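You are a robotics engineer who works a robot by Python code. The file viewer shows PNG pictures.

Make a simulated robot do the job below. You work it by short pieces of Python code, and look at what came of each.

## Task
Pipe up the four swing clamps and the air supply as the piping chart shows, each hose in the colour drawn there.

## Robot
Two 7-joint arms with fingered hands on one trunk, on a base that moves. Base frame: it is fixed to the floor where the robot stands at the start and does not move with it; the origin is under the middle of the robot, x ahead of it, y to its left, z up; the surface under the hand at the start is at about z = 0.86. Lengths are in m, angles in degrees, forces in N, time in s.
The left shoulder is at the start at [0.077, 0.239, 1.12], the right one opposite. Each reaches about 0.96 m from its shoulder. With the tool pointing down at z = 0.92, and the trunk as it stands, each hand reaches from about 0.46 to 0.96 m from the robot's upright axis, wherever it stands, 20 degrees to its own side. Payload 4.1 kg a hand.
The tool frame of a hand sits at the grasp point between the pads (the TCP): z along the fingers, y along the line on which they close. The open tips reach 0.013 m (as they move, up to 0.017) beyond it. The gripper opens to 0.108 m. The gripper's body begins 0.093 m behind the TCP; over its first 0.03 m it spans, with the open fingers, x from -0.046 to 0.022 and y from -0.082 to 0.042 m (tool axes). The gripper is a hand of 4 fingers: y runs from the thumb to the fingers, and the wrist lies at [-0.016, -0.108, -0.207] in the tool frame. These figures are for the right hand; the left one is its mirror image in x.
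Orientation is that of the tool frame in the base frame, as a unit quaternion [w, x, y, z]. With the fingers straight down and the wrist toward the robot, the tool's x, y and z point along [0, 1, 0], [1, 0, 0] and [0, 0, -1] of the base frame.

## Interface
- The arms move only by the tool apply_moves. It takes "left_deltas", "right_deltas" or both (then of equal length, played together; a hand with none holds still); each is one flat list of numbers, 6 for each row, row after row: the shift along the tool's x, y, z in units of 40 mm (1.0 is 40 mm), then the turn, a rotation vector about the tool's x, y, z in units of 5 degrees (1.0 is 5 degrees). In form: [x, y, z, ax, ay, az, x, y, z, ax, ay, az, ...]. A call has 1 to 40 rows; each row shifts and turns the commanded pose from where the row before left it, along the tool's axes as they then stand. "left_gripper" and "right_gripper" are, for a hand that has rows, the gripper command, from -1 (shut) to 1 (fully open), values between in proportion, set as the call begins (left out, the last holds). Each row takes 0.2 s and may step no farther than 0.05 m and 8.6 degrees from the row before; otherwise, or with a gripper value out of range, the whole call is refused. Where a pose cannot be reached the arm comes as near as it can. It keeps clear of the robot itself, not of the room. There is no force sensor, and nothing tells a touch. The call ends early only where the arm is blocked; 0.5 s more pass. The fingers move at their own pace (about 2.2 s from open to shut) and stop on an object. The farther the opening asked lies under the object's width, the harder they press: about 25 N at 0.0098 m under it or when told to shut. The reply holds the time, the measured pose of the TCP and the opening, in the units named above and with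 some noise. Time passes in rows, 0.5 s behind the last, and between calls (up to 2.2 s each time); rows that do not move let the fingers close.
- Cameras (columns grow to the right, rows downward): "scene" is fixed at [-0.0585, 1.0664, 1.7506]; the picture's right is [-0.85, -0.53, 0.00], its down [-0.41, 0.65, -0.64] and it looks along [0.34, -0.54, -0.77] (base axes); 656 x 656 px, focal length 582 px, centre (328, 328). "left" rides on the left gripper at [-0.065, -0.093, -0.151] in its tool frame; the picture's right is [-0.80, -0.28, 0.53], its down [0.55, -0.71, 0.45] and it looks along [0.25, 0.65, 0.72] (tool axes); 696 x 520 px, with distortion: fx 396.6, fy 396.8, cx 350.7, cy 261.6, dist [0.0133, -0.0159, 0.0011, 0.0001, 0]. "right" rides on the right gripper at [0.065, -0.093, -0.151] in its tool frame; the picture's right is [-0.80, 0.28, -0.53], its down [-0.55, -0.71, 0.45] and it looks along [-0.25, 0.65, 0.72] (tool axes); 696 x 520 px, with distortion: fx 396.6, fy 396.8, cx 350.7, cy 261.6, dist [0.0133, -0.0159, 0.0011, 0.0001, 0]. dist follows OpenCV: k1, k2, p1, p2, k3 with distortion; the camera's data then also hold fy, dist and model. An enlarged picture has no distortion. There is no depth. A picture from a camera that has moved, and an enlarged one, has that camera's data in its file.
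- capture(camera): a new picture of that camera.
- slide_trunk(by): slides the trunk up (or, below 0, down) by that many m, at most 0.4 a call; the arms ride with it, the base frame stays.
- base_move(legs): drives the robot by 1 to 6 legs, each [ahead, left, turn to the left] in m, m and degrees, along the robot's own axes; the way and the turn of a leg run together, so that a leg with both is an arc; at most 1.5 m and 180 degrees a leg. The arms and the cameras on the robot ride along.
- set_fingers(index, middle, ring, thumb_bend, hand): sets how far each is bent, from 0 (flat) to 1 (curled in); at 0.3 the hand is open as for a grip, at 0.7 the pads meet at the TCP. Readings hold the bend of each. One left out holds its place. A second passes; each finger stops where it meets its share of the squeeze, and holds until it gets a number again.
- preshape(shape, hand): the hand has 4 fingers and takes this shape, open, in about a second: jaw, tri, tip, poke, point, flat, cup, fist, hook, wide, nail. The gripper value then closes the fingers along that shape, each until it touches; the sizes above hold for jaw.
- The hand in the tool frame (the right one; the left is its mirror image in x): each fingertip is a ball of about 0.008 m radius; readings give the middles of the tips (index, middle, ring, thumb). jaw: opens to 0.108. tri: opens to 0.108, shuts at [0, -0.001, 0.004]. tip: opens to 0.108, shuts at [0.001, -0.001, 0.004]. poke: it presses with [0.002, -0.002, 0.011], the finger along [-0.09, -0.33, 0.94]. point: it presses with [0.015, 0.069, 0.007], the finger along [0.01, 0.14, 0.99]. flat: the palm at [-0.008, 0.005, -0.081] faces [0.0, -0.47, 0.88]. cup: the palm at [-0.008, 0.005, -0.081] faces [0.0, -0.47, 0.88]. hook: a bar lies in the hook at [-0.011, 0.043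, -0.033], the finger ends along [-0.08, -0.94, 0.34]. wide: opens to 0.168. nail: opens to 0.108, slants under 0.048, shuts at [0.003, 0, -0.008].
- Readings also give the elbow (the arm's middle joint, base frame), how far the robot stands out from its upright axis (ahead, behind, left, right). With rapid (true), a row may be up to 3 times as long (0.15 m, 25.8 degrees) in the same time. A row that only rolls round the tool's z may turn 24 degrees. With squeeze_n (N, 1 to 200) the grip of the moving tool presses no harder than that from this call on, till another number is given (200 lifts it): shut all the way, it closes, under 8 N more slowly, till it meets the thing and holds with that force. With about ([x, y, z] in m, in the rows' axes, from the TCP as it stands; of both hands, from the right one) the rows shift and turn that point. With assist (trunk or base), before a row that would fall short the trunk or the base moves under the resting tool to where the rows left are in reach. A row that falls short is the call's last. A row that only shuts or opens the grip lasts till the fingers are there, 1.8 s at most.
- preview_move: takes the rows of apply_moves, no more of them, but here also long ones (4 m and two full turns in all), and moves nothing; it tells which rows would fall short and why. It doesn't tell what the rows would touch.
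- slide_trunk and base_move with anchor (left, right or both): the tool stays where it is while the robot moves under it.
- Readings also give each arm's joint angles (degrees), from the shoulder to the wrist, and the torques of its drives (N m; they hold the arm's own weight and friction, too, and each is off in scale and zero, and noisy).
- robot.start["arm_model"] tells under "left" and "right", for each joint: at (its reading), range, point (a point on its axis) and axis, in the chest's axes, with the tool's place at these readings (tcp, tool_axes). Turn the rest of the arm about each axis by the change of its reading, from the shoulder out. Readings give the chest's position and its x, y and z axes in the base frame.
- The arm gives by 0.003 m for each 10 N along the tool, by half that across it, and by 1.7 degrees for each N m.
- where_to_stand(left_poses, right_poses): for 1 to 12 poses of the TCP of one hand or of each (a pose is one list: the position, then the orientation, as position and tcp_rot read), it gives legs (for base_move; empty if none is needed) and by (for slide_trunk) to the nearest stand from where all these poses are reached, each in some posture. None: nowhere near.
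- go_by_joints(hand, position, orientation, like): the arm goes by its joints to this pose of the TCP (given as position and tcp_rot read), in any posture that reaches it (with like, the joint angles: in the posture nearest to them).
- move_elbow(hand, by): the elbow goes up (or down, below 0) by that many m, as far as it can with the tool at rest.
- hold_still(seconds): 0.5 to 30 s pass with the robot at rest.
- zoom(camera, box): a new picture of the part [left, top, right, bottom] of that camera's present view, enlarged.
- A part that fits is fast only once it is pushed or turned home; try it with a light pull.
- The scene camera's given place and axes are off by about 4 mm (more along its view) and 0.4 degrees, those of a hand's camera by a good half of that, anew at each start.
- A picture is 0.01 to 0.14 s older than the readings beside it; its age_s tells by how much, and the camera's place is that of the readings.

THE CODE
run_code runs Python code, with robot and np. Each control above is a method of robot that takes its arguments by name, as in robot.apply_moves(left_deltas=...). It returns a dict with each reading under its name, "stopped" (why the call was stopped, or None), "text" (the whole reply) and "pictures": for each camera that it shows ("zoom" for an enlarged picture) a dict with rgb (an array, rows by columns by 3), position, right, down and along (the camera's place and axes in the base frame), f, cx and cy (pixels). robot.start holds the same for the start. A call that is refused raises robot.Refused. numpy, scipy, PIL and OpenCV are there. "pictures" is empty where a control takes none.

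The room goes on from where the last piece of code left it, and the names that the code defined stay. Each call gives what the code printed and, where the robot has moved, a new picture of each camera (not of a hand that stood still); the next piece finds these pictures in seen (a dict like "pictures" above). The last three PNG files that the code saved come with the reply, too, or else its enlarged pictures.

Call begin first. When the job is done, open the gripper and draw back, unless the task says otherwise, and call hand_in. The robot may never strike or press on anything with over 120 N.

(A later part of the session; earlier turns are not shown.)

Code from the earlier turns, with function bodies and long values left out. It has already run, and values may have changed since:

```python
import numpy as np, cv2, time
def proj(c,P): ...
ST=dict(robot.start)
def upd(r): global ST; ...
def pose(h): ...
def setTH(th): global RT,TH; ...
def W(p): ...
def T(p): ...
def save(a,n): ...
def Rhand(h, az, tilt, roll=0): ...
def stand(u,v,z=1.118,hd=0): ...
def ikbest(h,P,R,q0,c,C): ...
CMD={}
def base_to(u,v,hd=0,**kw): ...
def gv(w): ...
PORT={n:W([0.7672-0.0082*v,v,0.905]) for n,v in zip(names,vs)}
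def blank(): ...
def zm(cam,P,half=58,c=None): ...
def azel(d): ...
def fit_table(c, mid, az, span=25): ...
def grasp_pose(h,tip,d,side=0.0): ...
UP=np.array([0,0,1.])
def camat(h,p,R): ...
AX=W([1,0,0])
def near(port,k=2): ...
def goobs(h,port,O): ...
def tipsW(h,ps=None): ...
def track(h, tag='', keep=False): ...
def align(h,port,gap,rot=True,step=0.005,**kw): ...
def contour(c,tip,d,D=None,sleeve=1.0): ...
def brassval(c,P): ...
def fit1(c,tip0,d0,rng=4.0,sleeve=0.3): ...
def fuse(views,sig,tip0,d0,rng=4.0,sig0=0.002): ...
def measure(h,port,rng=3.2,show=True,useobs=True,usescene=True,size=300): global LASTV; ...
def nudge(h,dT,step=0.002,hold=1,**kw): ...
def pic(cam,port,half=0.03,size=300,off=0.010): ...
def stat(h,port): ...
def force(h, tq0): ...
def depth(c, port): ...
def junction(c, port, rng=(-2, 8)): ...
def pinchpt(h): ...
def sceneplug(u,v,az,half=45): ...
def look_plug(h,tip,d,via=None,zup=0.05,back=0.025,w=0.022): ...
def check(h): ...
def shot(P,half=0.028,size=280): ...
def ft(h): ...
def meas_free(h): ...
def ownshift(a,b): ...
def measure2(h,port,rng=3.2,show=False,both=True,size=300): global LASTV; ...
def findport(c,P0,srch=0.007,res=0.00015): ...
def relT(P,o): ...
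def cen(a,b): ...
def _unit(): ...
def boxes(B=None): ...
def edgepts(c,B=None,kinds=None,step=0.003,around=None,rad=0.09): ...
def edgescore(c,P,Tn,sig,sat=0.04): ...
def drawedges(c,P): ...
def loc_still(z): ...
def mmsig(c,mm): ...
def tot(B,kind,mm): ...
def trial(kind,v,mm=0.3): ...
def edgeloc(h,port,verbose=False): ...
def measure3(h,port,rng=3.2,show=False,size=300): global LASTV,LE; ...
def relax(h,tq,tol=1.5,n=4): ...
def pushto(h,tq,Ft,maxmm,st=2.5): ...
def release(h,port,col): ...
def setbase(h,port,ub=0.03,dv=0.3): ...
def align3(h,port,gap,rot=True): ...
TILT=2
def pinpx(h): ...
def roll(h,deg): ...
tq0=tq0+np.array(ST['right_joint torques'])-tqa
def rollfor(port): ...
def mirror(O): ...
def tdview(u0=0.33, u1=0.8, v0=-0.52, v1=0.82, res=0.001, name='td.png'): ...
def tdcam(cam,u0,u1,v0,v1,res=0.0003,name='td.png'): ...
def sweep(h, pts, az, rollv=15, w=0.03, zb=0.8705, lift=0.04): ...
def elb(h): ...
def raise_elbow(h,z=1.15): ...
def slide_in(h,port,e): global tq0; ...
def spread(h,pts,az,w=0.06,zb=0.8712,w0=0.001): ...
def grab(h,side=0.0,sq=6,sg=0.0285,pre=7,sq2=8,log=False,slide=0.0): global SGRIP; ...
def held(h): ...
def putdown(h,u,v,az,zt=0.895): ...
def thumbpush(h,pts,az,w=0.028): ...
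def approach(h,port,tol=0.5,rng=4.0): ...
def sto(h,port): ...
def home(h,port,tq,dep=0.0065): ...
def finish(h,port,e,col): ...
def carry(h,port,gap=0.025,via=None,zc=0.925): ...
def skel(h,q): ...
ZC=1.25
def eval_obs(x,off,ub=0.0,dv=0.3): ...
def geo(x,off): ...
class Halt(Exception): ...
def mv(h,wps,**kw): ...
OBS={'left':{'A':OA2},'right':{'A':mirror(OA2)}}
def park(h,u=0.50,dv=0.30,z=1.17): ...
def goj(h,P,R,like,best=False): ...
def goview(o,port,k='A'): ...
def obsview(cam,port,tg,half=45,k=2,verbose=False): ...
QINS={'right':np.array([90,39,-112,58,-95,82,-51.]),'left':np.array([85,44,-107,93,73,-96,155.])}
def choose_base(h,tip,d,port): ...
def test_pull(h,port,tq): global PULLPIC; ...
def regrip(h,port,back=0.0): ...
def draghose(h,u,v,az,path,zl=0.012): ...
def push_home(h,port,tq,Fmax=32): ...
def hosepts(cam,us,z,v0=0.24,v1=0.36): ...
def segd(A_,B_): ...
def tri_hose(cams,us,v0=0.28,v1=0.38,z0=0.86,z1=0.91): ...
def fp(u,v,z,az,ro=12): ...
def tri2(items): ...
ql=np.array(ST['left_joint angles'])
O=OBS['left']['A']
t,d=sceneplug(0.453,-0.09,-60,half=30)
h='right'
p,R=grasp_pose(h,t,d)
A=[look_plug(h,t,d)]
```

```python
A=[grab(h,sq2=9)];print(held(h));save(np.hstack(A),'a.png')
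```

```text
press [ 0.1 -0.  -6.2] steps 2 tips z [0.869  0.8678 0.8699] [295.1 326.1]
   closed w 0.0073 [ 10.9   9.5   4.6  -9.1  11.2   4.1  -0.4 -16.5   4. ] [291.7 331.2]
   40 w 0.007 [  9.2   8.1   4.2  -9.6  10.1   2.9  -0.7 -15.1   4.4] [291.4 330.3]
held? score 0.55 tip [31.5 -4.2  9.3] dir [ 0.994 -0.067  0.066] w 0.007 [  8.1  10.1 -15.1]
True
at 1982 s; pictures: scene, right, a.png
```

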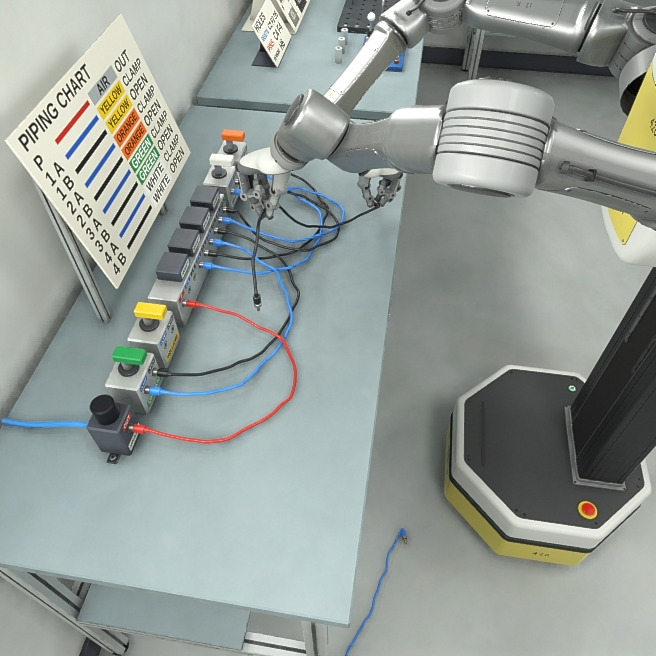

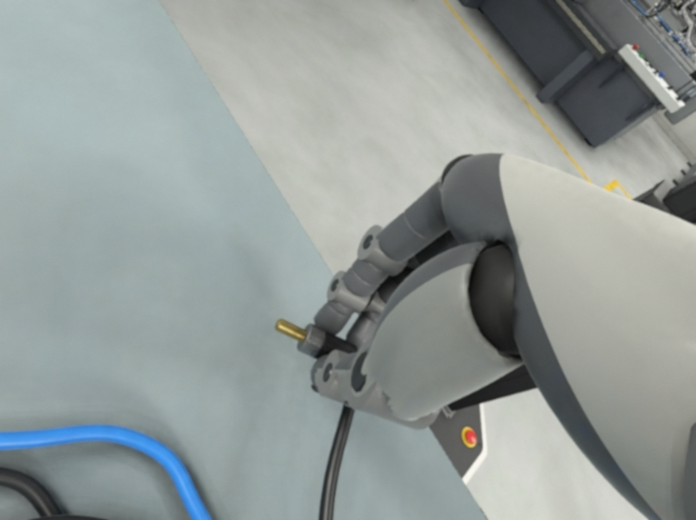

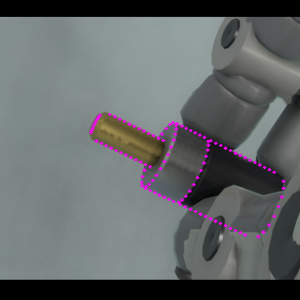

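```python
def window(uv):
    x,y=uv
    lo=(140<x<280 and y>max(405,500-(x-110)*1.0) and y<490) or (360<x<640 and 420<y<490)
    hi=(330<x<640 and 40<y<190) or (120<x<=330 and 40<y<115)
    return 'lo' if lo else 'hi' if hi else None
def search_hold(port,ub,vb,n=60000,seed=0):
    rng=np.random.default_rng(seed);Pp=PORT[port]-AX*0.008;vp=T(Pp)[1];out=[];c,C=stand(ub,vb,ZC)
    hp=np.array([[0,0,0.012],[0,0.045,-0.045],[0.05,0.04,-0.05],[-0.016,0.03,-0.1],[0,-0.05,-0.06],[-0.065,-0.093,-0.151],[0.016,-0.108,-0.207],[0.016,-0.14,-0.25]])
    for i in range(n):
        az,ti,ro=rng.uniform(-205,-110),rng.uniform(-45,15),rng.uniform(-10,55);P=np.array([rng.uniform(0.48,0.66),vp+rng.uniform(0.2,0.31),rng.uniform(1.02,1.12)])
        R=Rhand('left',az,ti,ro);p=W(P);cam=camat('left',p,R);w=T(cam['position']-Pp);dist=np.linalg.norm(w)
        ang=np.degrees(np.arctan2(w[1],-w[0]));el=np.degrees(np.arcsin(w[2]/dist))
        if ang<62 or el>33: continue
        wi=window(proj(cam,Pp))
        if not wi: continue
        pts=(hp@R.T+p)@RT
        if pts[:,2].min()<0.99 or pts[:,0].max()>0.69: continue
        out.append((ang,el,wi,az,ti,ro,P,np.round(proj(cam,Pp))))
    return out
out=search_hold('1B',-0.04,0.60,n=25000);print(len(out),sum(o[2]=='lo' for o in out))
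out.sort(key=lambda o:-(min(o[0],70)-abs(o[1]-24)*0.7-abs(o[3]+155)*0.15))
for o in out[:14]: print(round(o[0]),round(o[1]),o[2],np.round(o[3:6]),np.round(o[6],3),o[7])
```

```text
232 232
69 25 lo [-177.    8.   43.] [0.629 0.504 1.084] [363. 420.]
70 24 lo [-191.   -2.   48.] [0.61  0.532 1.108] [370. 476.]
69 25 lo [-189.   12.   37.] [0.58  0.52  1.067] [250. 432.]
71 25 lo [-192.  -11.   42.] [0.644 0.527 1.106] [420. 420.]
69 24 lo [-187.   -1.   45.] [0.616 0.515 1.091] [370. 447.]
68 22 lo [-180.    6.   52.] [0.635 0.474 1.07 ] [376. 462.]
66 24 lo [-174.    8.   52.] [0.609 0.508 1.113] [392. 479.]
65 22 lo [-162.   15.   53.] [0.624 0.511 1.09 ] [407. 451.]
68 24 lo [-188.   13.   42.] [0.567 0.514 1.08 ] [255. 465.]
69 23 lo [-194.  -14.   49.] [0.627 0.53  1.12 ] [441. 470.]
70 24 lo [-203.  -22.   40.] [0.631 0.522 1.107] [430. 440.]
66 25 lo [-174.    6.   45.] [0.63  0.478 1.076] [380. 422.]
70 19 lo [-181.    1.   51.] [0.638 0.526 1.064] [396. 426.]
68 25 lo [-190.   -2.   47.] [0.617 0.476 1.09 ] [365. 480.]
at 1982 s; pictures: none, as the robot has not moved
```

```python
def lerp(a,b,s): return np.array(a)*(1-s)+np.array(b)*s
pr0=T(CMD['right'][0]);pl0=T(CMD['left'][0])
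mv('right',[(W([pr0[0],pr0[1],0.95]),CMD['right'][1])],step=0.008,quiet=True)
mv('left',[(W([pl0[0],pl0[1]-0.01,1.12]),CMD['left'][1])],step=0.008,quiet=True)
pr0=T(CMD['right'][0]);pl0=T(CMD['left'][0]);pr1=[0.58,-0.27,0.975];pl1=[0.505,-0.005,1.135]
for s in np.linspace(0,1,6)[1:]:
    mv('left',[(W(lerp(pl0,pl1,s)),Rhand('left',lerp(-120,-178,s),lerp(-8,-3,s),47*s))],step=0.008,ang=3,quiet=True)
    mv('right',[(W(lerp(pr0,pr1,s)),Rhand('right',lerp(-57,0,s),TILT))],step=0.008,ang=3,quiet=True)
    print(round(s,1),held('right'),ST['right_grip_width'],round(np.linalg.norm(pose('left')[0]-pose('right')[0]),3),np.round(ST['left_joint angles']),np.round(ST['right_joint angles']),elb('left'))
    if not held('right'): break
A=[check('right')];save(np.hstack(A),'a.png')
```

```text
0.2 True 0.0068 0.34 [ 109.   53. -112.  108.   56.  -28.   62.] [  96.   40. -115.   73.  -67.   95.   -2.] [0.264  0.4953 1.4265]
0.4 True 0.0069 0.324 [  99.   56. -102.  110.   41.  -20.   62.] [  97.   42. -116.   71.  -74.   94.  -15.] [0.2692 0.5237 1.3753]
0.6 True 0.0068 0.311 [ 90.  55. -94. 108.  34.  -9.  59.] [  98.   44. -117.   69.  -81.   91.  -29.] [0.2722 0.533  1.3238]
0.8 True 0.0067 0.311 [ 84.  51. -91. 103.  33.   6.  53.] [  98.   46. -118.   67.  -87.   86.  -43.] [0.2871 0.522  1.2858]
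1.0 True 0.0067 0.316 [ 82.  45. -91.  95.  32.  23.  50.] [  97.   49. -118.   64.  -92.   80.  -56.] [0.3038 0.4946 1.2604]
held? score 0.59 tip [29.9 -3.9  8.7] dir [ 0.99  -0.098  0.083] w 0.0067 [  9.2  11.2 -15.1]
at 2006 s; pictures: scene, right, left, a.png
```

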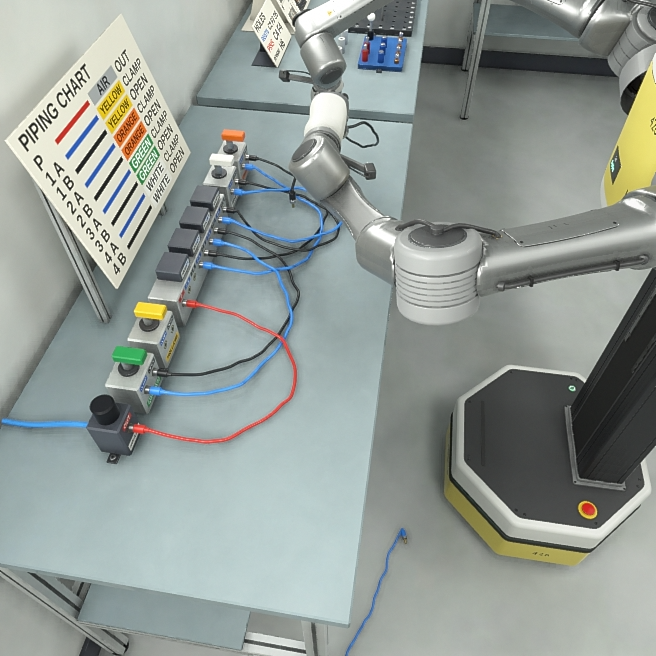

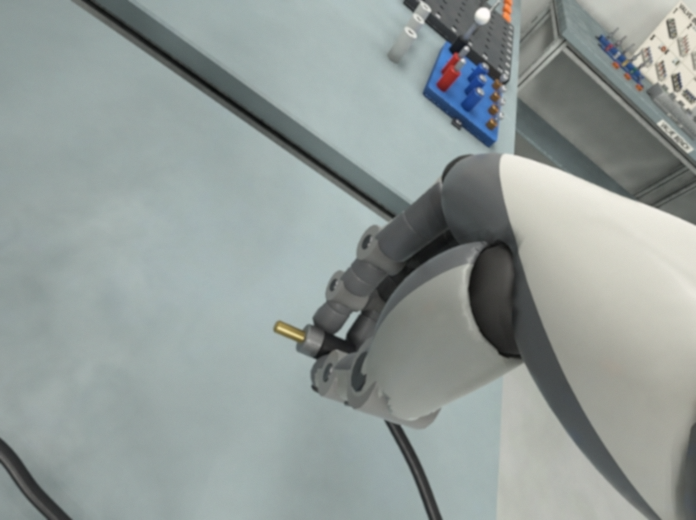

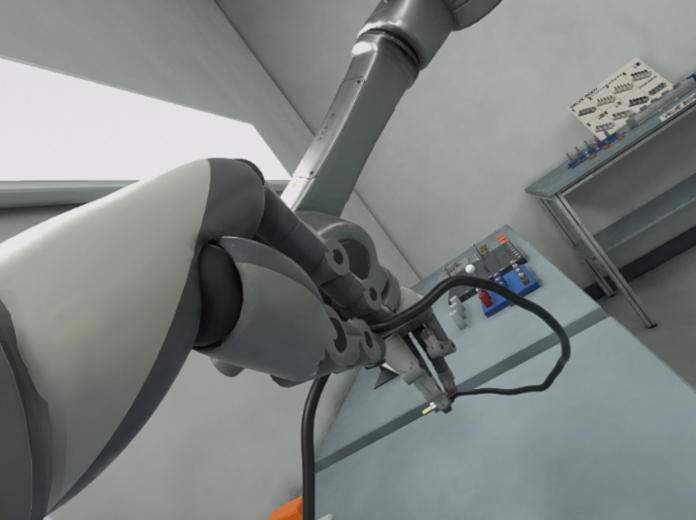

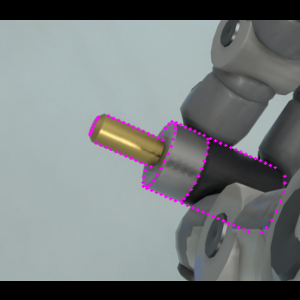

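```python
port='1B';h='right'
base_to(-0.135,0.60);print(held(h));base_to(-0.045,0.60);print(held(h),T(pose('right')[0]),T(pose('left')[0]))
A=[check(h)];save(np.hstack(A),'a.png')
```

```text
base (array([-0.1367,  0.6042]), np.float64(0.1999999999999993))
True
base (array([-0.0442,  0.5985]), np.float64(0.3999999999999986))
True [0.6722 0.2284 0.9769] [0.5977 0.4932 1.1344]
held? score 0.57 tip [30.5 -5.7  9.9] dir [ 0.99  -0.099  0.083] w 0.0067 [  9.2  11.2 -15.1]
at 2019 s; pictures: scene, right, left, a.png
```

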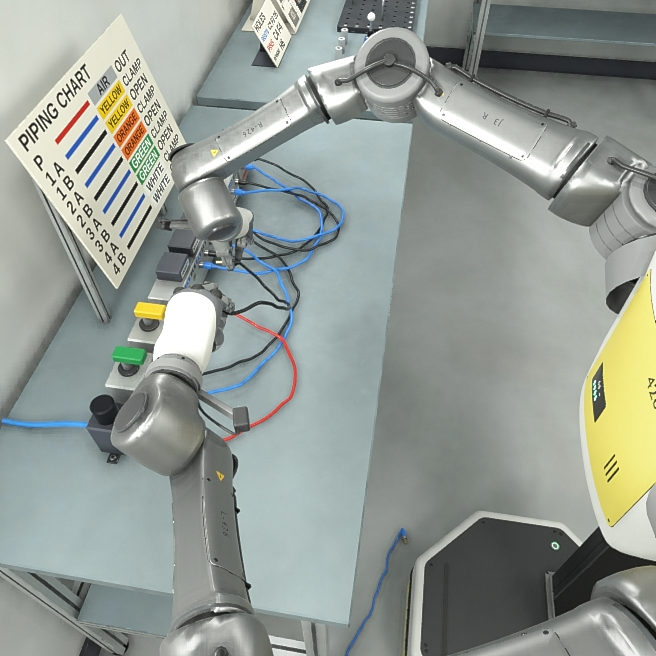

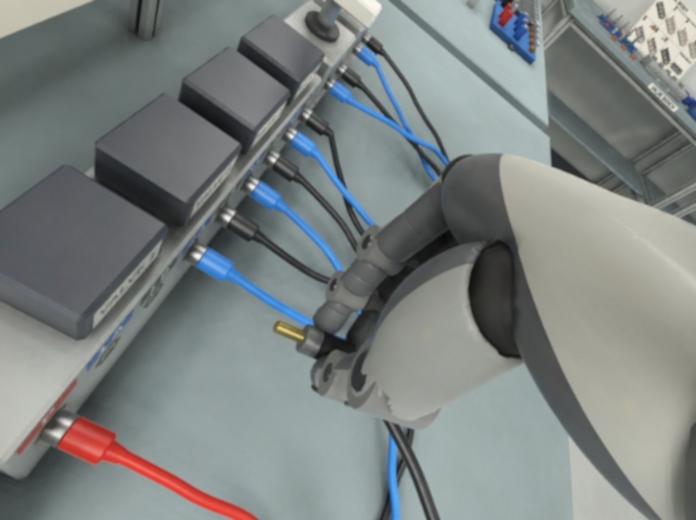

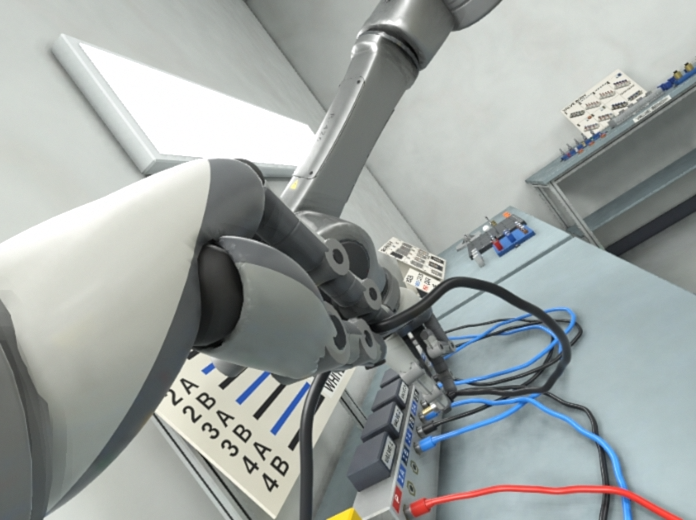

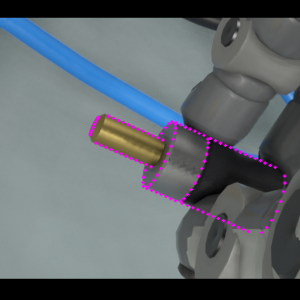

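```python
mv('left',[(W([0.61,0.49,1.10]),Rhand('left',-178,-3,47))],step=0.006,quiet=True)
A=[carry(h,port,via=[(W([0.675,0.232,0.945]),Rhand(h,3,TILT))])];print(held(h))
mv('left',[(W([0.615,0.49,1.08]),Rhand('left',-178,-3,46))],step=0.006,hold=3,quiet=True)
t,d=measure3(h,port,rng=4.0);save(LASTV,'b.png')
```

```text
right at [0.7053 0.2227 0.916 ] err mm [ 0.7  0.9 -1.1] deg [-0.1 -0.1  0.3] w 0.0086 q [  90.   42. -117.   50.  -91.   77.  -55.]
held? score 0.54 tip [30.5 -4.9  9.5] dir [ 0.988 -0.112  0.089] w 0.0086 [  9.4  11.2 -15.3]
True
tip-port [-23.76   2.63   0.86] az,el [3.3 1.8] [('r', 0.56, 0.0, -0.1), ('l', 0.46, -0.0, 0.2)] n 2 edge 0.56 [0.4 1.  0.4] inhand [30.9 -6.3  8.5] w 0.0072
at 2036 s; pictures: scene, right, left, b.png
```

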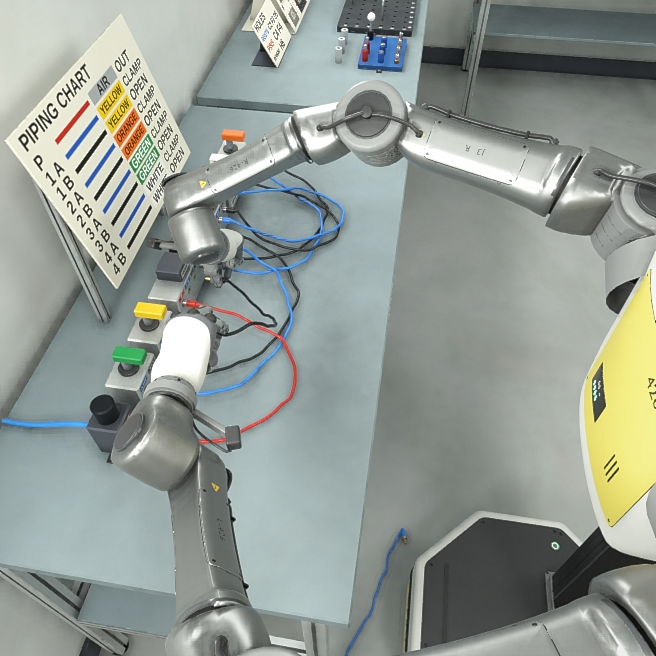

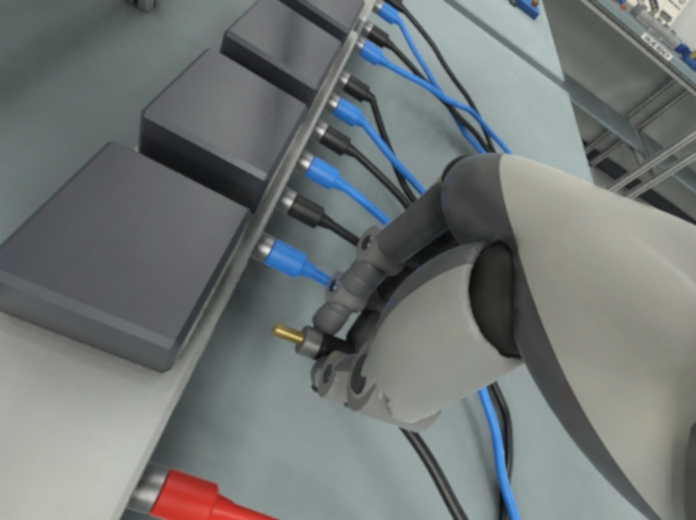

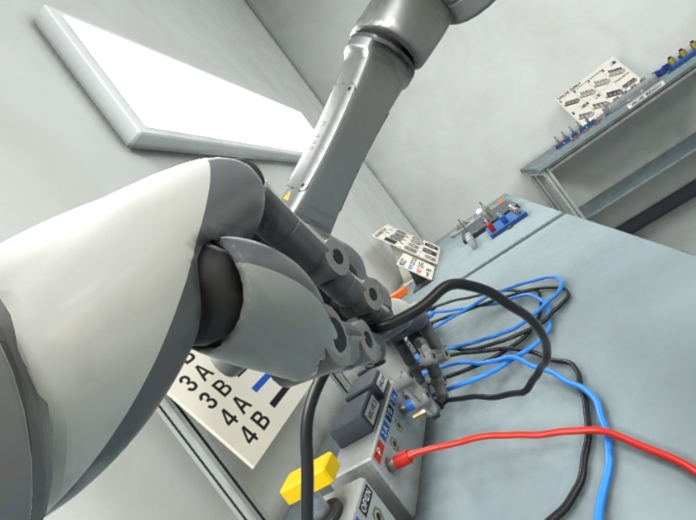

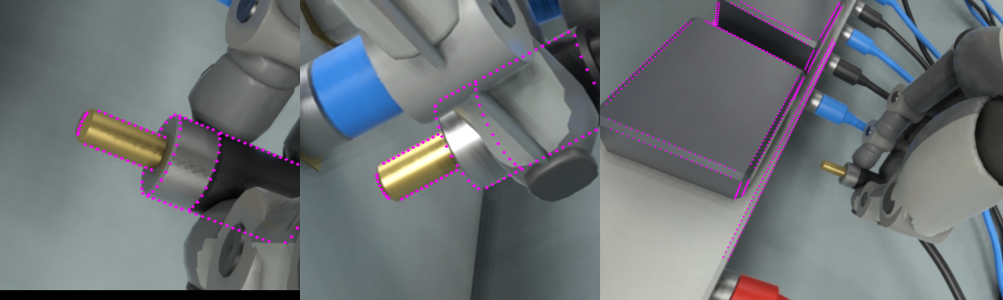

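```python
e=approach(h,port); save(LASTV,'b.png'); print(e, ST[h+'_joint angles'])
```

```text
tip-port [-23.54   2.65   0.67] az,el [3.5 1.7] [('r', 0.55, 0.0, -0.1), ('l', 0.47, -0.0, 0.1)] n 2 edge 0.56 [0.4 1.1 0.4] inhand [31.1 -6.4  8.7] w 0.0072
tip-port [-6.11 -0.9  -0.33] az,el [ 0.3 -0.2] [('r', 0.51, 0.0, -0.0), ('l', 0.46, -0.0, 0.0)] n 2 edge 0.57 [ 0.2  1.2 -0.2] inhand [30.4 -5.8  9.3] w 0.0069
tip-port [-5.23 -0.12  1.12] az,el [0.9 1.1] [('r', 0.43, 0.2, -0.6), ('l', 0.44, -0.1, 0.7)] n 2 edge 0.57 [-1.5  0.3  0.4] inhand [31.8 -7.3  9.9] w 0.0065
tip-port [-4.08  0.44 -0.22] az,el [0.1 0.2] [('r', 0.38, -0.0, -0.0), ('l', 0.45, 0.0, 0.0)] n 2 edge 0.54 [-1.3  0.6  0.3] inhand [31.9 -7.9  9. ] w 0.0065
[-0.0041  0.0004 -0.0002] [86.5, 35.4, -115.4, 33.9, -87.9, 82.2, -62.4]
at 2052 s; pictures: scene, right, b.png
```

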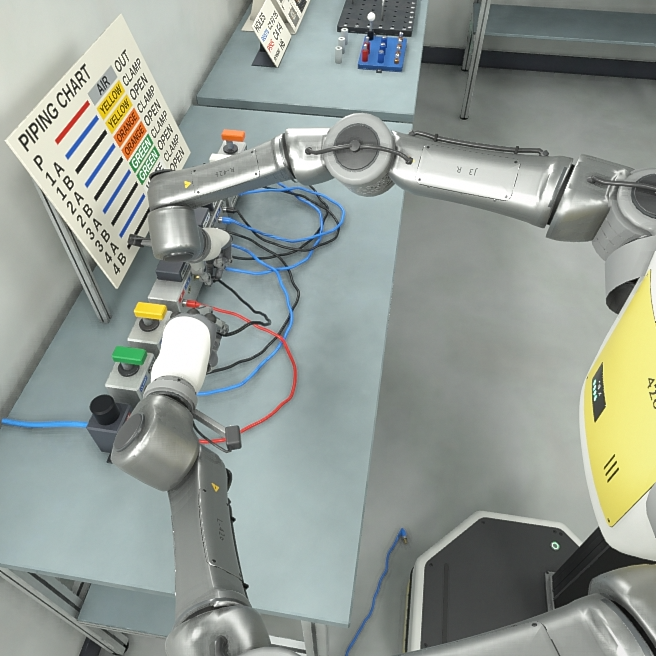

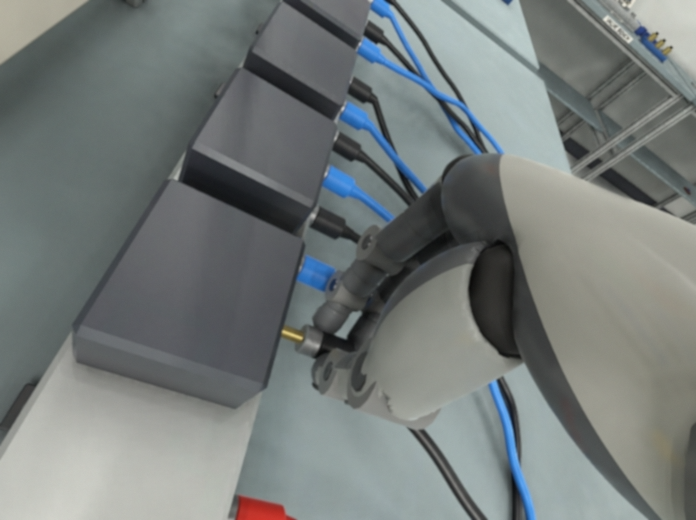

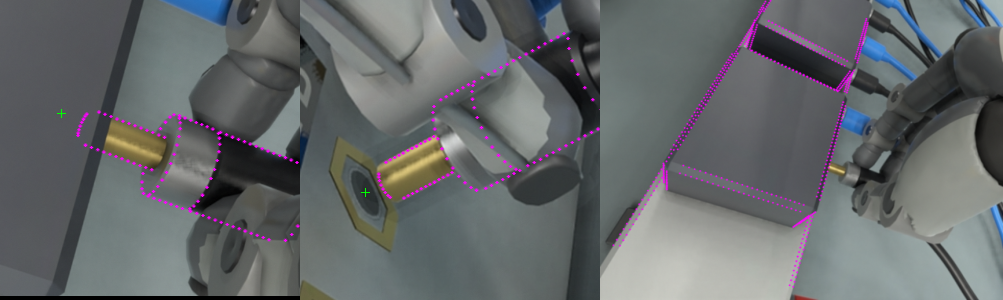

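```python
ok,A=slide_in(h,port,e);save(np.hstack(A),'a.png');print(ok,ST[h+'_joint angles'])
```

```text
[(-0.5, 0.1), (0.5, 0.2), (1.5, 0.1), (2.5, -0.0), (4.0, 2.5), (5.5, 3.9), (7.0, 3.1), (8.5, 4.1), (9.7, 6.0), (10.9, 8.4)] [ 8.4 -0.3 -0.2]
True [85.0, 31.8, -114.8, 25.0, -87.2, 82.8, -67.6]
at 2065 s; pictures: scene, right, a.png
```

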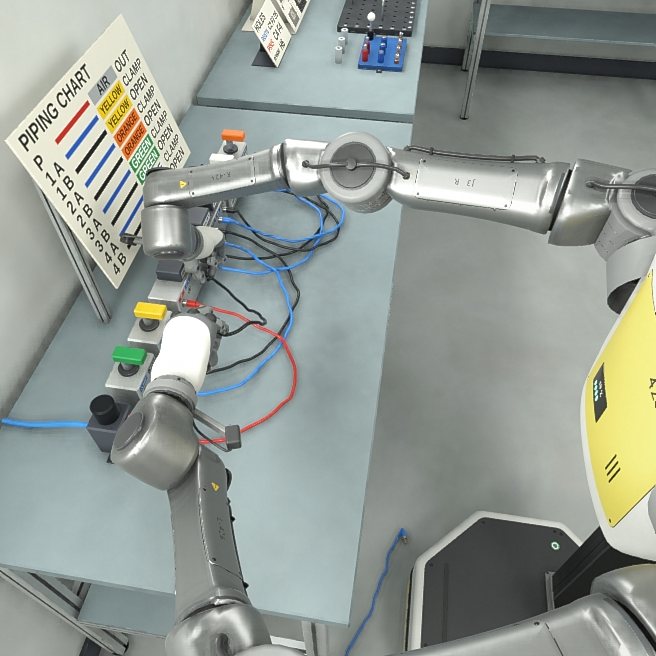

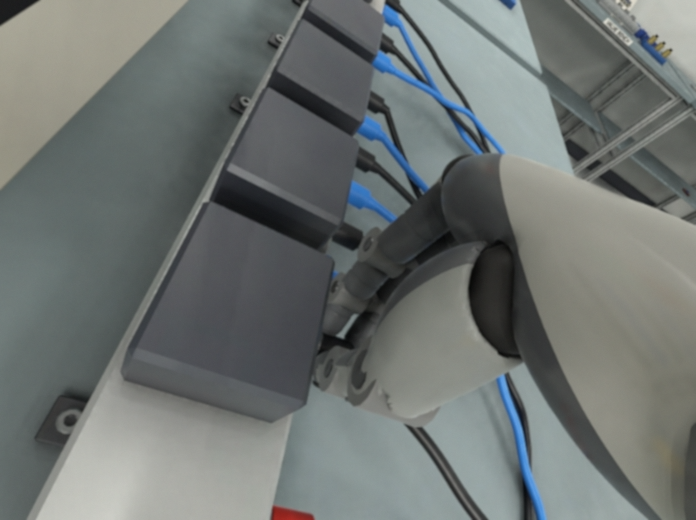

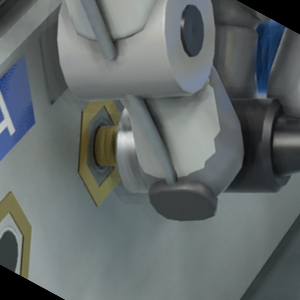

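```python
ok,A=home(h,port,tq0)
if ok: A+=release(h,port,'black')
save(np.hstack(A),'a.png');print(ok,ST[h+'_joint angles'])
```

```text
relax [-1.3 -0.1 -0.6]
standoff before (6.55, 0.1)
PLUG NOT SEEN
False [87.3, 38.0, -115.7, 39.6, -90.7, 75.6, -66.7]
at 2079 s; pictures: scene, right, a.png
```

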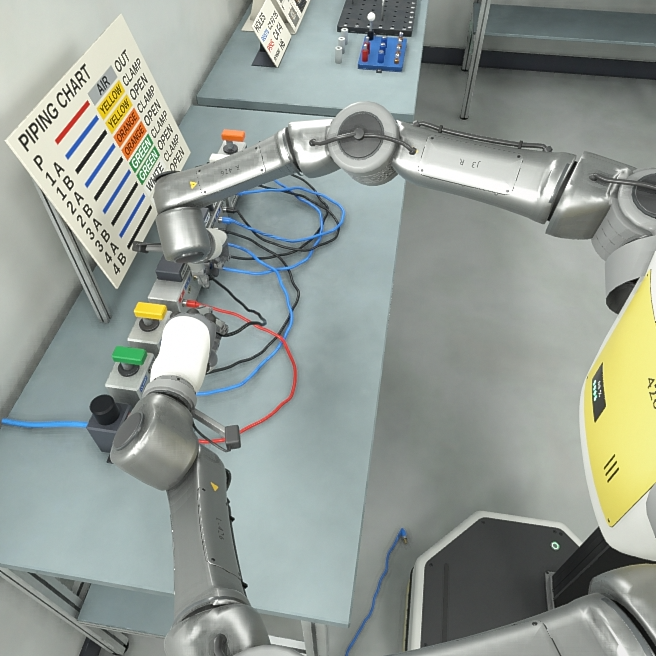

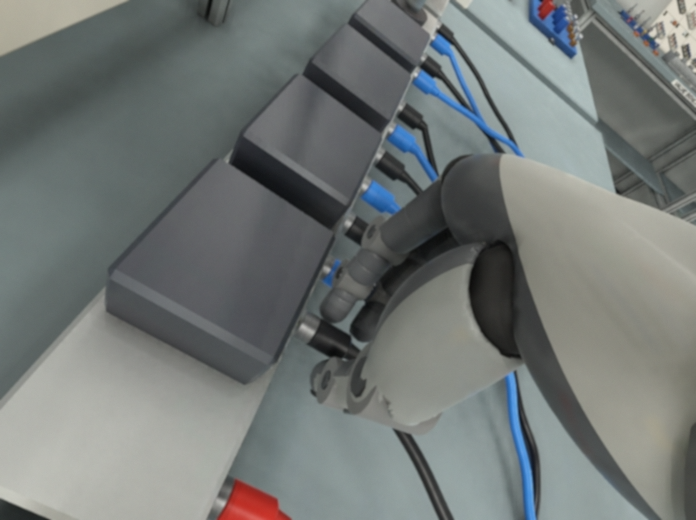

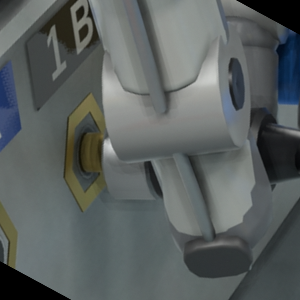

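```python
nudge(h,[0.0005,0,0]);tq1=tq=np.array(ST[h+'_joint torques'])
upd(robot.apply_moves(**{h+'_deltas':[0]*6*4,h+'_gripper':-1,'squeeze_n':22}));print('closed',force(h,tq),ST[h+'_grip_width'],ft(h))
A=[pic('left',port,half=0.026,off=0.014)]
print('push',pushto(h,tq,24,22));A.append(pic('left',port,half=0.026,off=0.014));print(ST[h+'_joint angles'])
print('pull',pushto(h,tq,-6,20,st=4));A.append(pic('left',port,half=0.026,off=0.014));print(sto(h,port))
save(np.hstack(A),'a.png')
```

```text
closed [2.4 0.1 0.7] 0.004 [  9.2   9.1   3.3  -9.1   4.5   4.2   0.5 -15.4   3. ]
push [(2.5, 8.5), (5.0, 13.6), (7.5, 17.1), (10.0, 13.4), (12.5, 20.8), (13.7, 22.2), (14.4, 23.7)]
[85.9, 35.3, -115.0, 33.3, -90.0, 76.1, -70.6]
pull [(4.0, 13.5), (8.0, 4.6), (12.0, -5.6)]
(0.7, 1.17)
at 2096 s; pictures: scene, right, a.png
```

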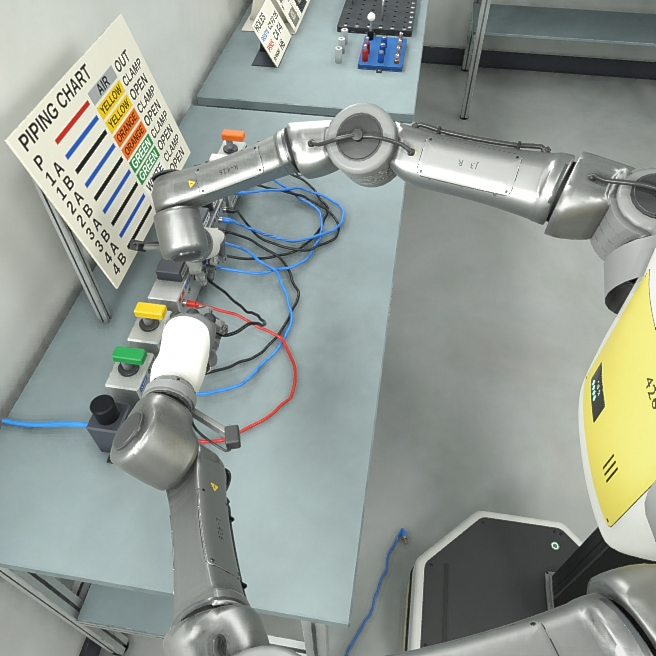

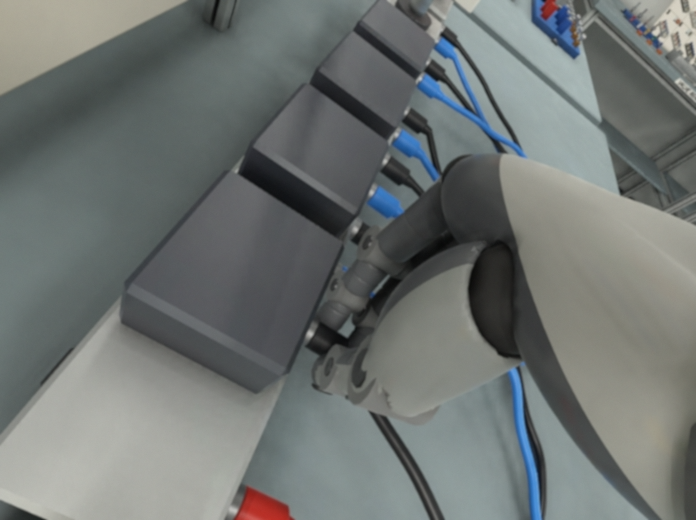

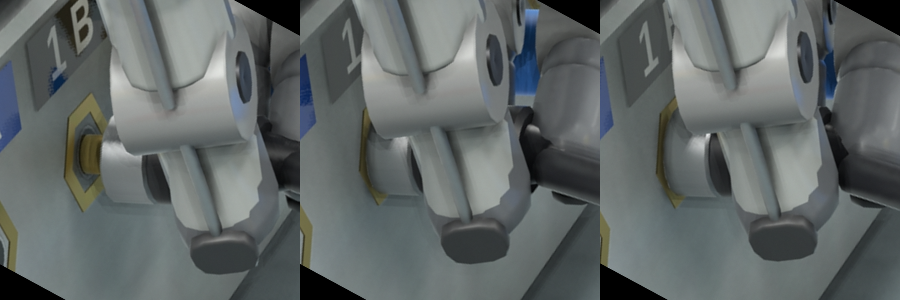

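```python
print('push',pushto(h,tq,20,14,st=4));print('relax',relax(h,tq,tol=2.5))
A=release(h,port,'black');save(np.hstack(A),'a.png')
mv('right',[(W([0.60,0.12,1.06]),Rhand('right',45,TILT))],step=0.015,quiet=True)
mv('left',[(W([0.56,0.50,1.08]),Rhand('left',-145,-5,20)),(W([0.525,0.52,1.06]),Rhand('left',-115,-5,0))],step=0.006,ang=2,hold=4,quiet=True);print(ST['left_joint angles'],ft('left'))
```

```text
push [(4.0, 3.3), (8.0, 10.9), (11.5, 20.4)]
relax [ 1.5  0.7 -0.4]
standoff (0.5, 0.25) 1 (0.95, 1.16)
[90.0, 33.8, -83.5, 120.6, 50.9, -78.6, 85.1] [-13.1   6.    5.7   9.    3.3   3.9  -2.1  -5.1   3.9]
at 2123 s; pictures: scene, right, left, a.png
```

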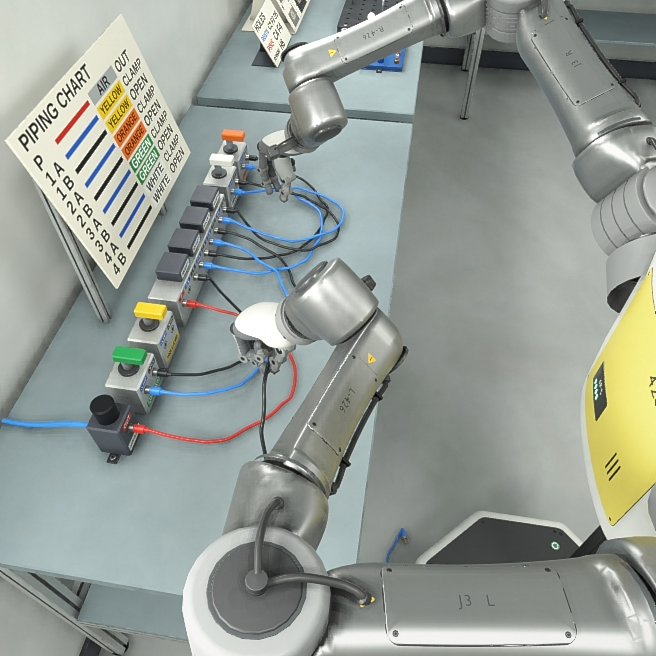

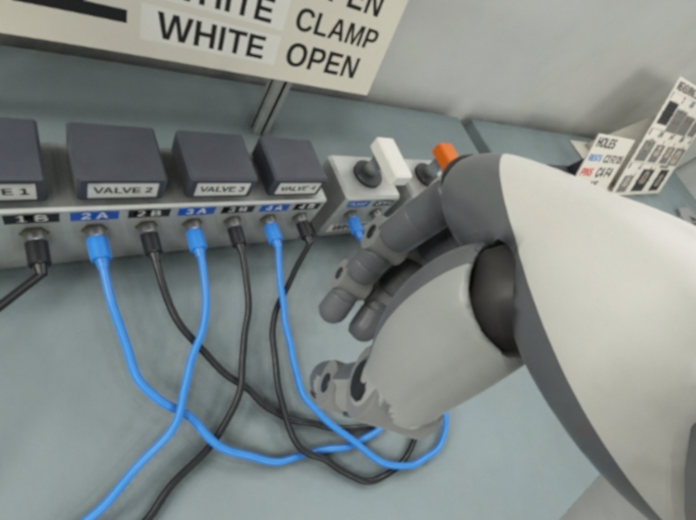

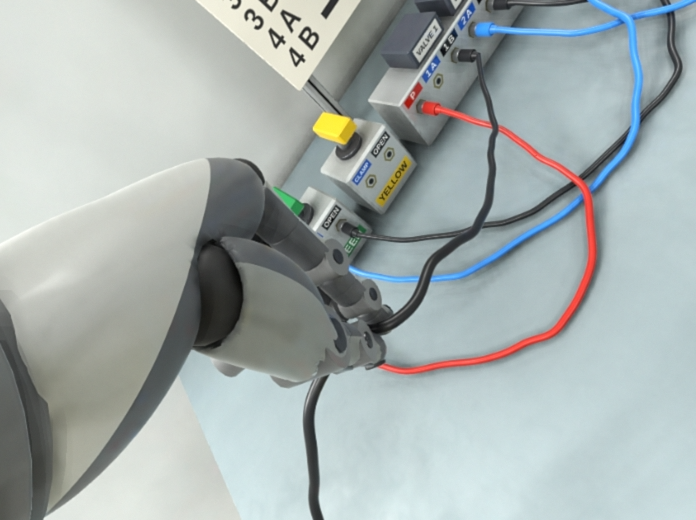

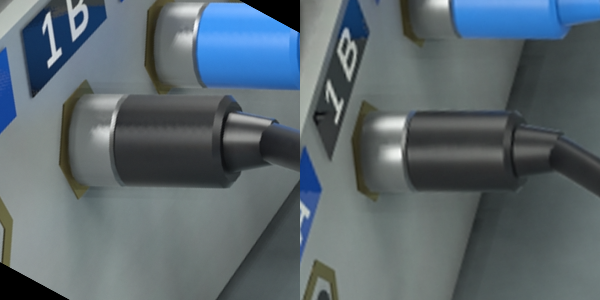

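```python
mv('left',[(W([0.525,0.53,1.025]),Rhand('left',-115,-3,0)),(W([0.515,0.495,0.995]),Rhand('left',-117,0,0)),(W([0.495,0.455,0.94]),Rhand('left',-120,0,0)),(W([0.485,0.44,0.895]),Rhand('left',-122,3,0))],step=0.005,ang=2,hold=3,quiet=True);print(ST['left_joint angles'],ft('left'))
```

```text
[74.6, 20.6, -92.8, 108.7, 31.3, -66.2, 88.2] [-12.5   6.9   6.2   9.    3.3   3.9  -2.1  -5.1   3.9]
at 2134 s; pictures: scene, left
```

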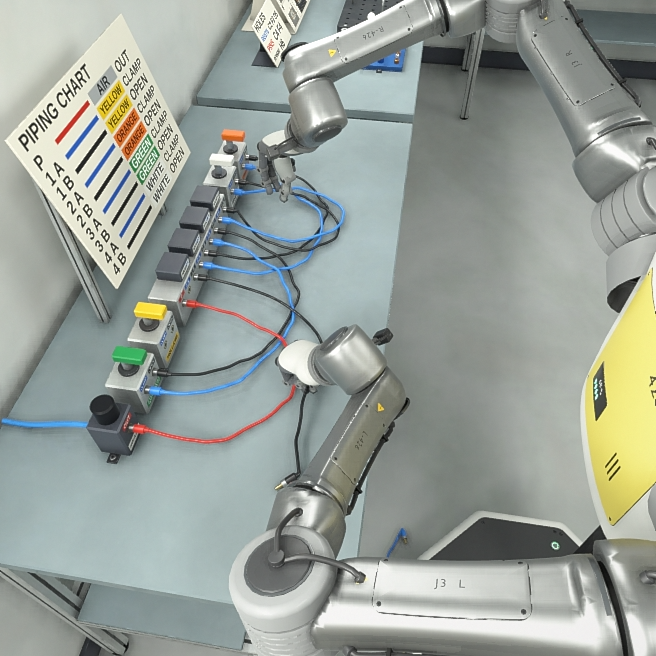

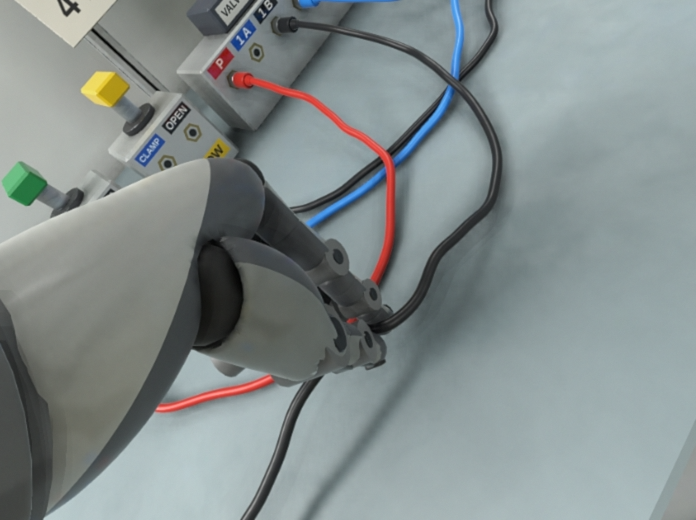

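```python
mv('left',[(W([0.485,0.44,0.878]),Rhand('left',-124,3,0))],step=0.004,hold=1,quiet=True)
mv('left',[(None,None)],grip=gv(0.028),hold=3,quiet=True,squeeze_n=200)
mv('left',[(W([0.485,0.44,0.93]),Rhand('left',-124,3,0)),(W([0.50,0.48,1.06]),Rhand('left',-110,3,0))],step=0.012,quiet=True)
park('left',dv=0.50,z=1.2)
tdview(0.33,0.80,0.1,0.82,0.0007)
```

```text
left q [ 78. 122. -76. 129.  92. -45.  58.] elbow [-0.0193  1.1886  1.3994]
at 2146 s; pictures: scene, left, td.png
```

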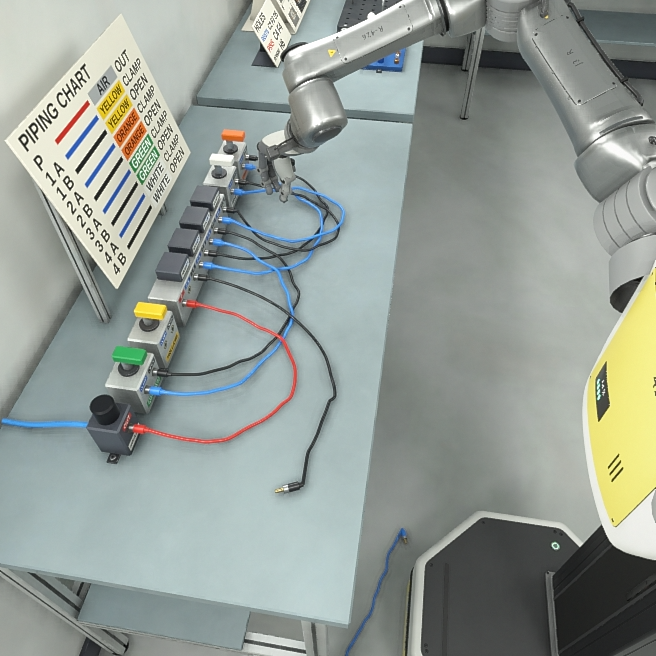

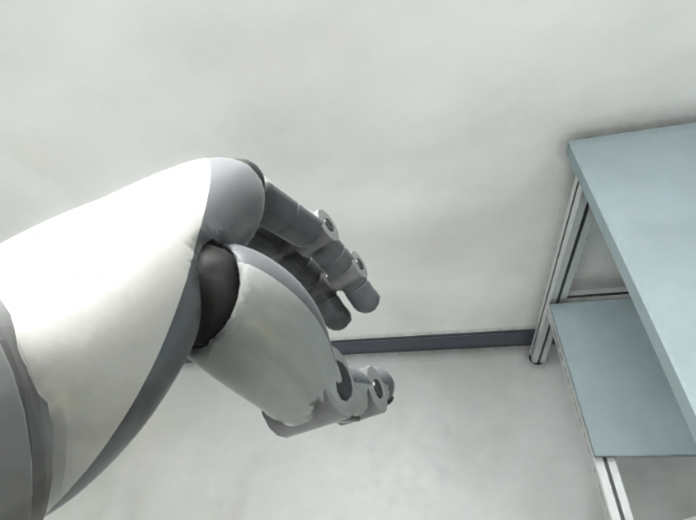

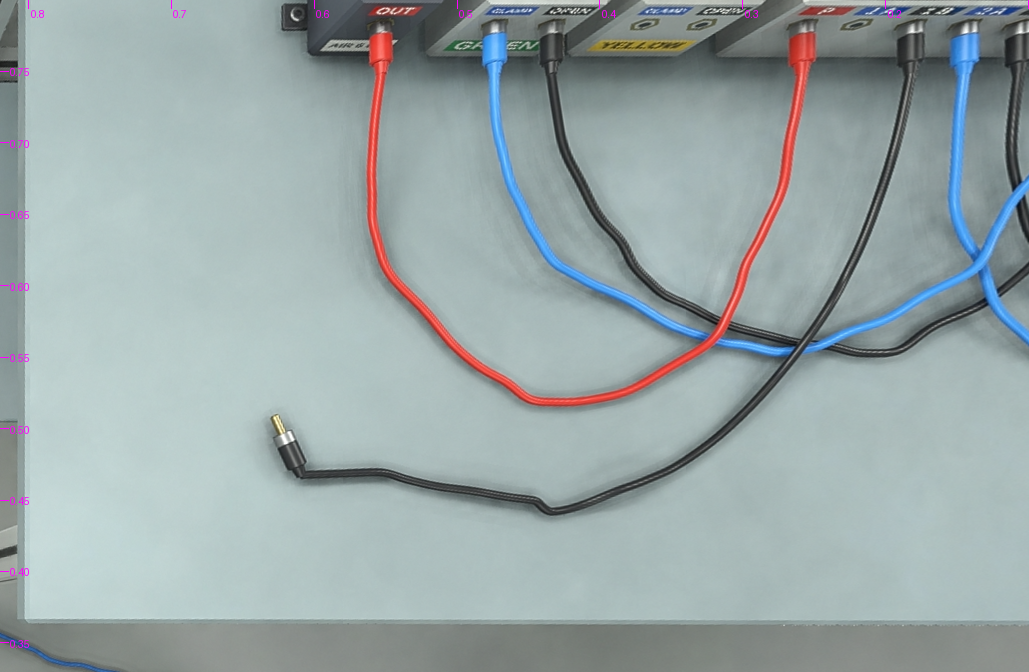

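```python
h='right';port='YO'
t,d=sceneplug(0.509,0.627,22,half=45)
p,R=grasp_pose(h,t,d)
for ub,vb in[(-0.045,0.6),(-0.045,0.75),(-0.12,0.6),(-0.12,0.75),(-0.12,0.85),(-0.18,0.8)]:
    c,C=stand(ub,vb,ZC);q,e,m,j=ikbest(h,p+UP*0.05-d*0.025,R,QINS[h],c,C);print(ub,vb,np.round(q),round(e,2),round(m),j)
blank()
```

```text
scene: tip [0.5087 0.6297 0.867 ] az 24.4 0.54
-0.045 0.6 [ 106.   13. -114.   90.  -89.   82.  -20.] 0.0 33 6
-0.045 0.75 [ 101.   34. -115.  107. -103.   83.  -19.] 0.0 32 6
-0.12 0.6 [ 104.   13. -114.   76.  -90.   82.  -33.] 0.0 33 6
-0.12 0.75 [  99.   34. -113.   94. -102.   81.  -32.] 0.0 34 6
-0.12 0.85 [  95.   48. -112.  101. -110.   81.  -37.] 0.0 34 6
-0.18 0.8 [  95.   39. -111.   85. -106.   79.  -44.] 0.0 36 6
at 2146 s; pictures: x.png
```

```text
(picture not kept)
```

```python
base_to(-0.045,0.70)
A=[look_plug(h,t,d,via=[(W([0.56,0.45,1.04]),Rhand(h,30,TILT))])];print(elb(h));A.append(grab(h,sq2=9));print(held(h));save(np.hstack(A),'a.png')
```

```text
base (array([-0.0484,  0.7038]), np.float64(-0.3000000000000007))
own: tip [0.5069 0.6303 0.867 ] az 24.7 0.5 q [ 100.   29. -112.  105. -101.   86.  -18.]
[0.4201 0.4405 1.3462]
press [-0.   1.1 -8.8] steps 0 tips z [0.8686 0.8678 0.8696] [296.4 324. ]
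   closed w 0.0104 [  8.5   9.    4.1 -10.3  10.8   4.4  -0.3 -16.5   2.2] [295.5 332.4]
   40 w 0.0001 [10.4  4.5  3.5 -9.7  1.8  2.   2.5 -5.3  3.4] [268.8 345.9]
held? score 0.15 tip [23.3 -7.2  8.8] dir [ 0.995 -0.058  0.061] w 0.0001 [ 4.5  1.8 -5.3]
False
at 2163 s; pictures: scene, right, left, a.png
```

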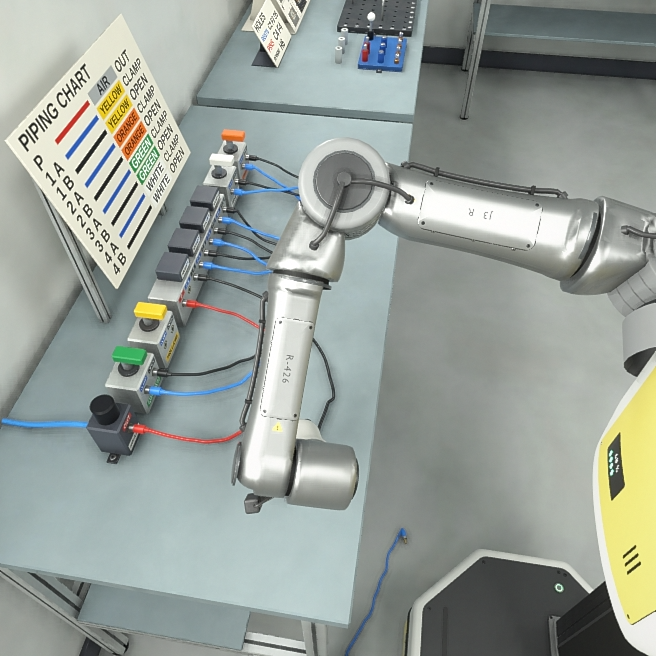

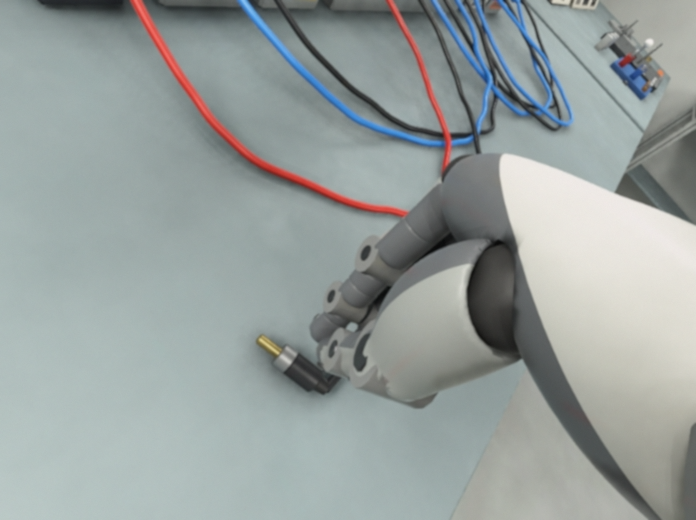

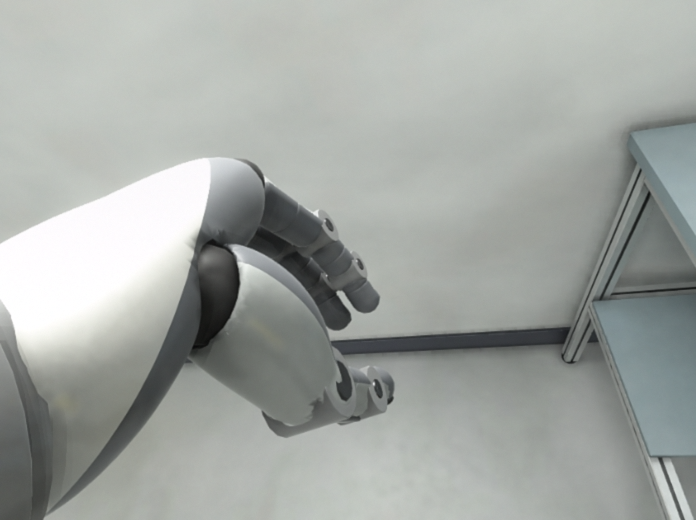

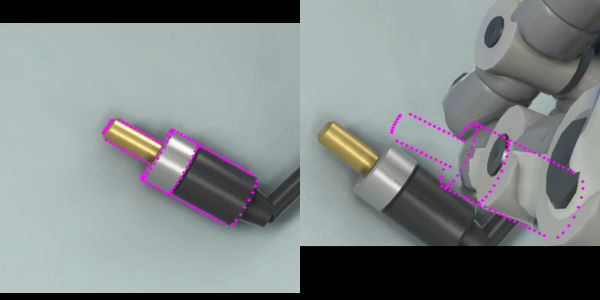

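```python
mv(h,[(CMD[h][0]+W([-0.02,-0.01,0.02]),CMD[h][1])],grip=gv(0.03),hold=3,quiet=True,squeeze_n=200)
z=zm(h,t-d*0.02,85);t,d,s=fit_table(z,t-d*0.007,azel(d)[0]-8);print(T(t),azel(d),s)
nk=T(t-d*0.046)[:2];a0=azel(d)[0];pts=[]
for a,r in[(a0-30,0.040),(a0-10,0.039),(a0+10,0.039),(a0+30,0.039),(a0+45,0.039)]:
    q=nk+r*np.array([np.cos(np.radians(a)),np.sin(np.radians(a))]);pts.append(tuple(q-0.0095*np.array([np.cos(np.radians(80)),np.sin(np.radians(80))])))
print(nk,np.round(pts,3))
tdcam(h,0.42,0.56,0.54,0.70,res=0.0003)
```

```text
[0.5104 0.6264 0.867 ] (np.float64(16.250369007681286), np.float64(0.0)) 0.500677163424112
[0.4662 0.6136] [[0.503 0.595]
 [0.503 0.608]
 [0.5   0.621]
 [0.492 0.632]
 [0.483 0.638]]
at 2165 s; pictures: scene, right, td.png
```

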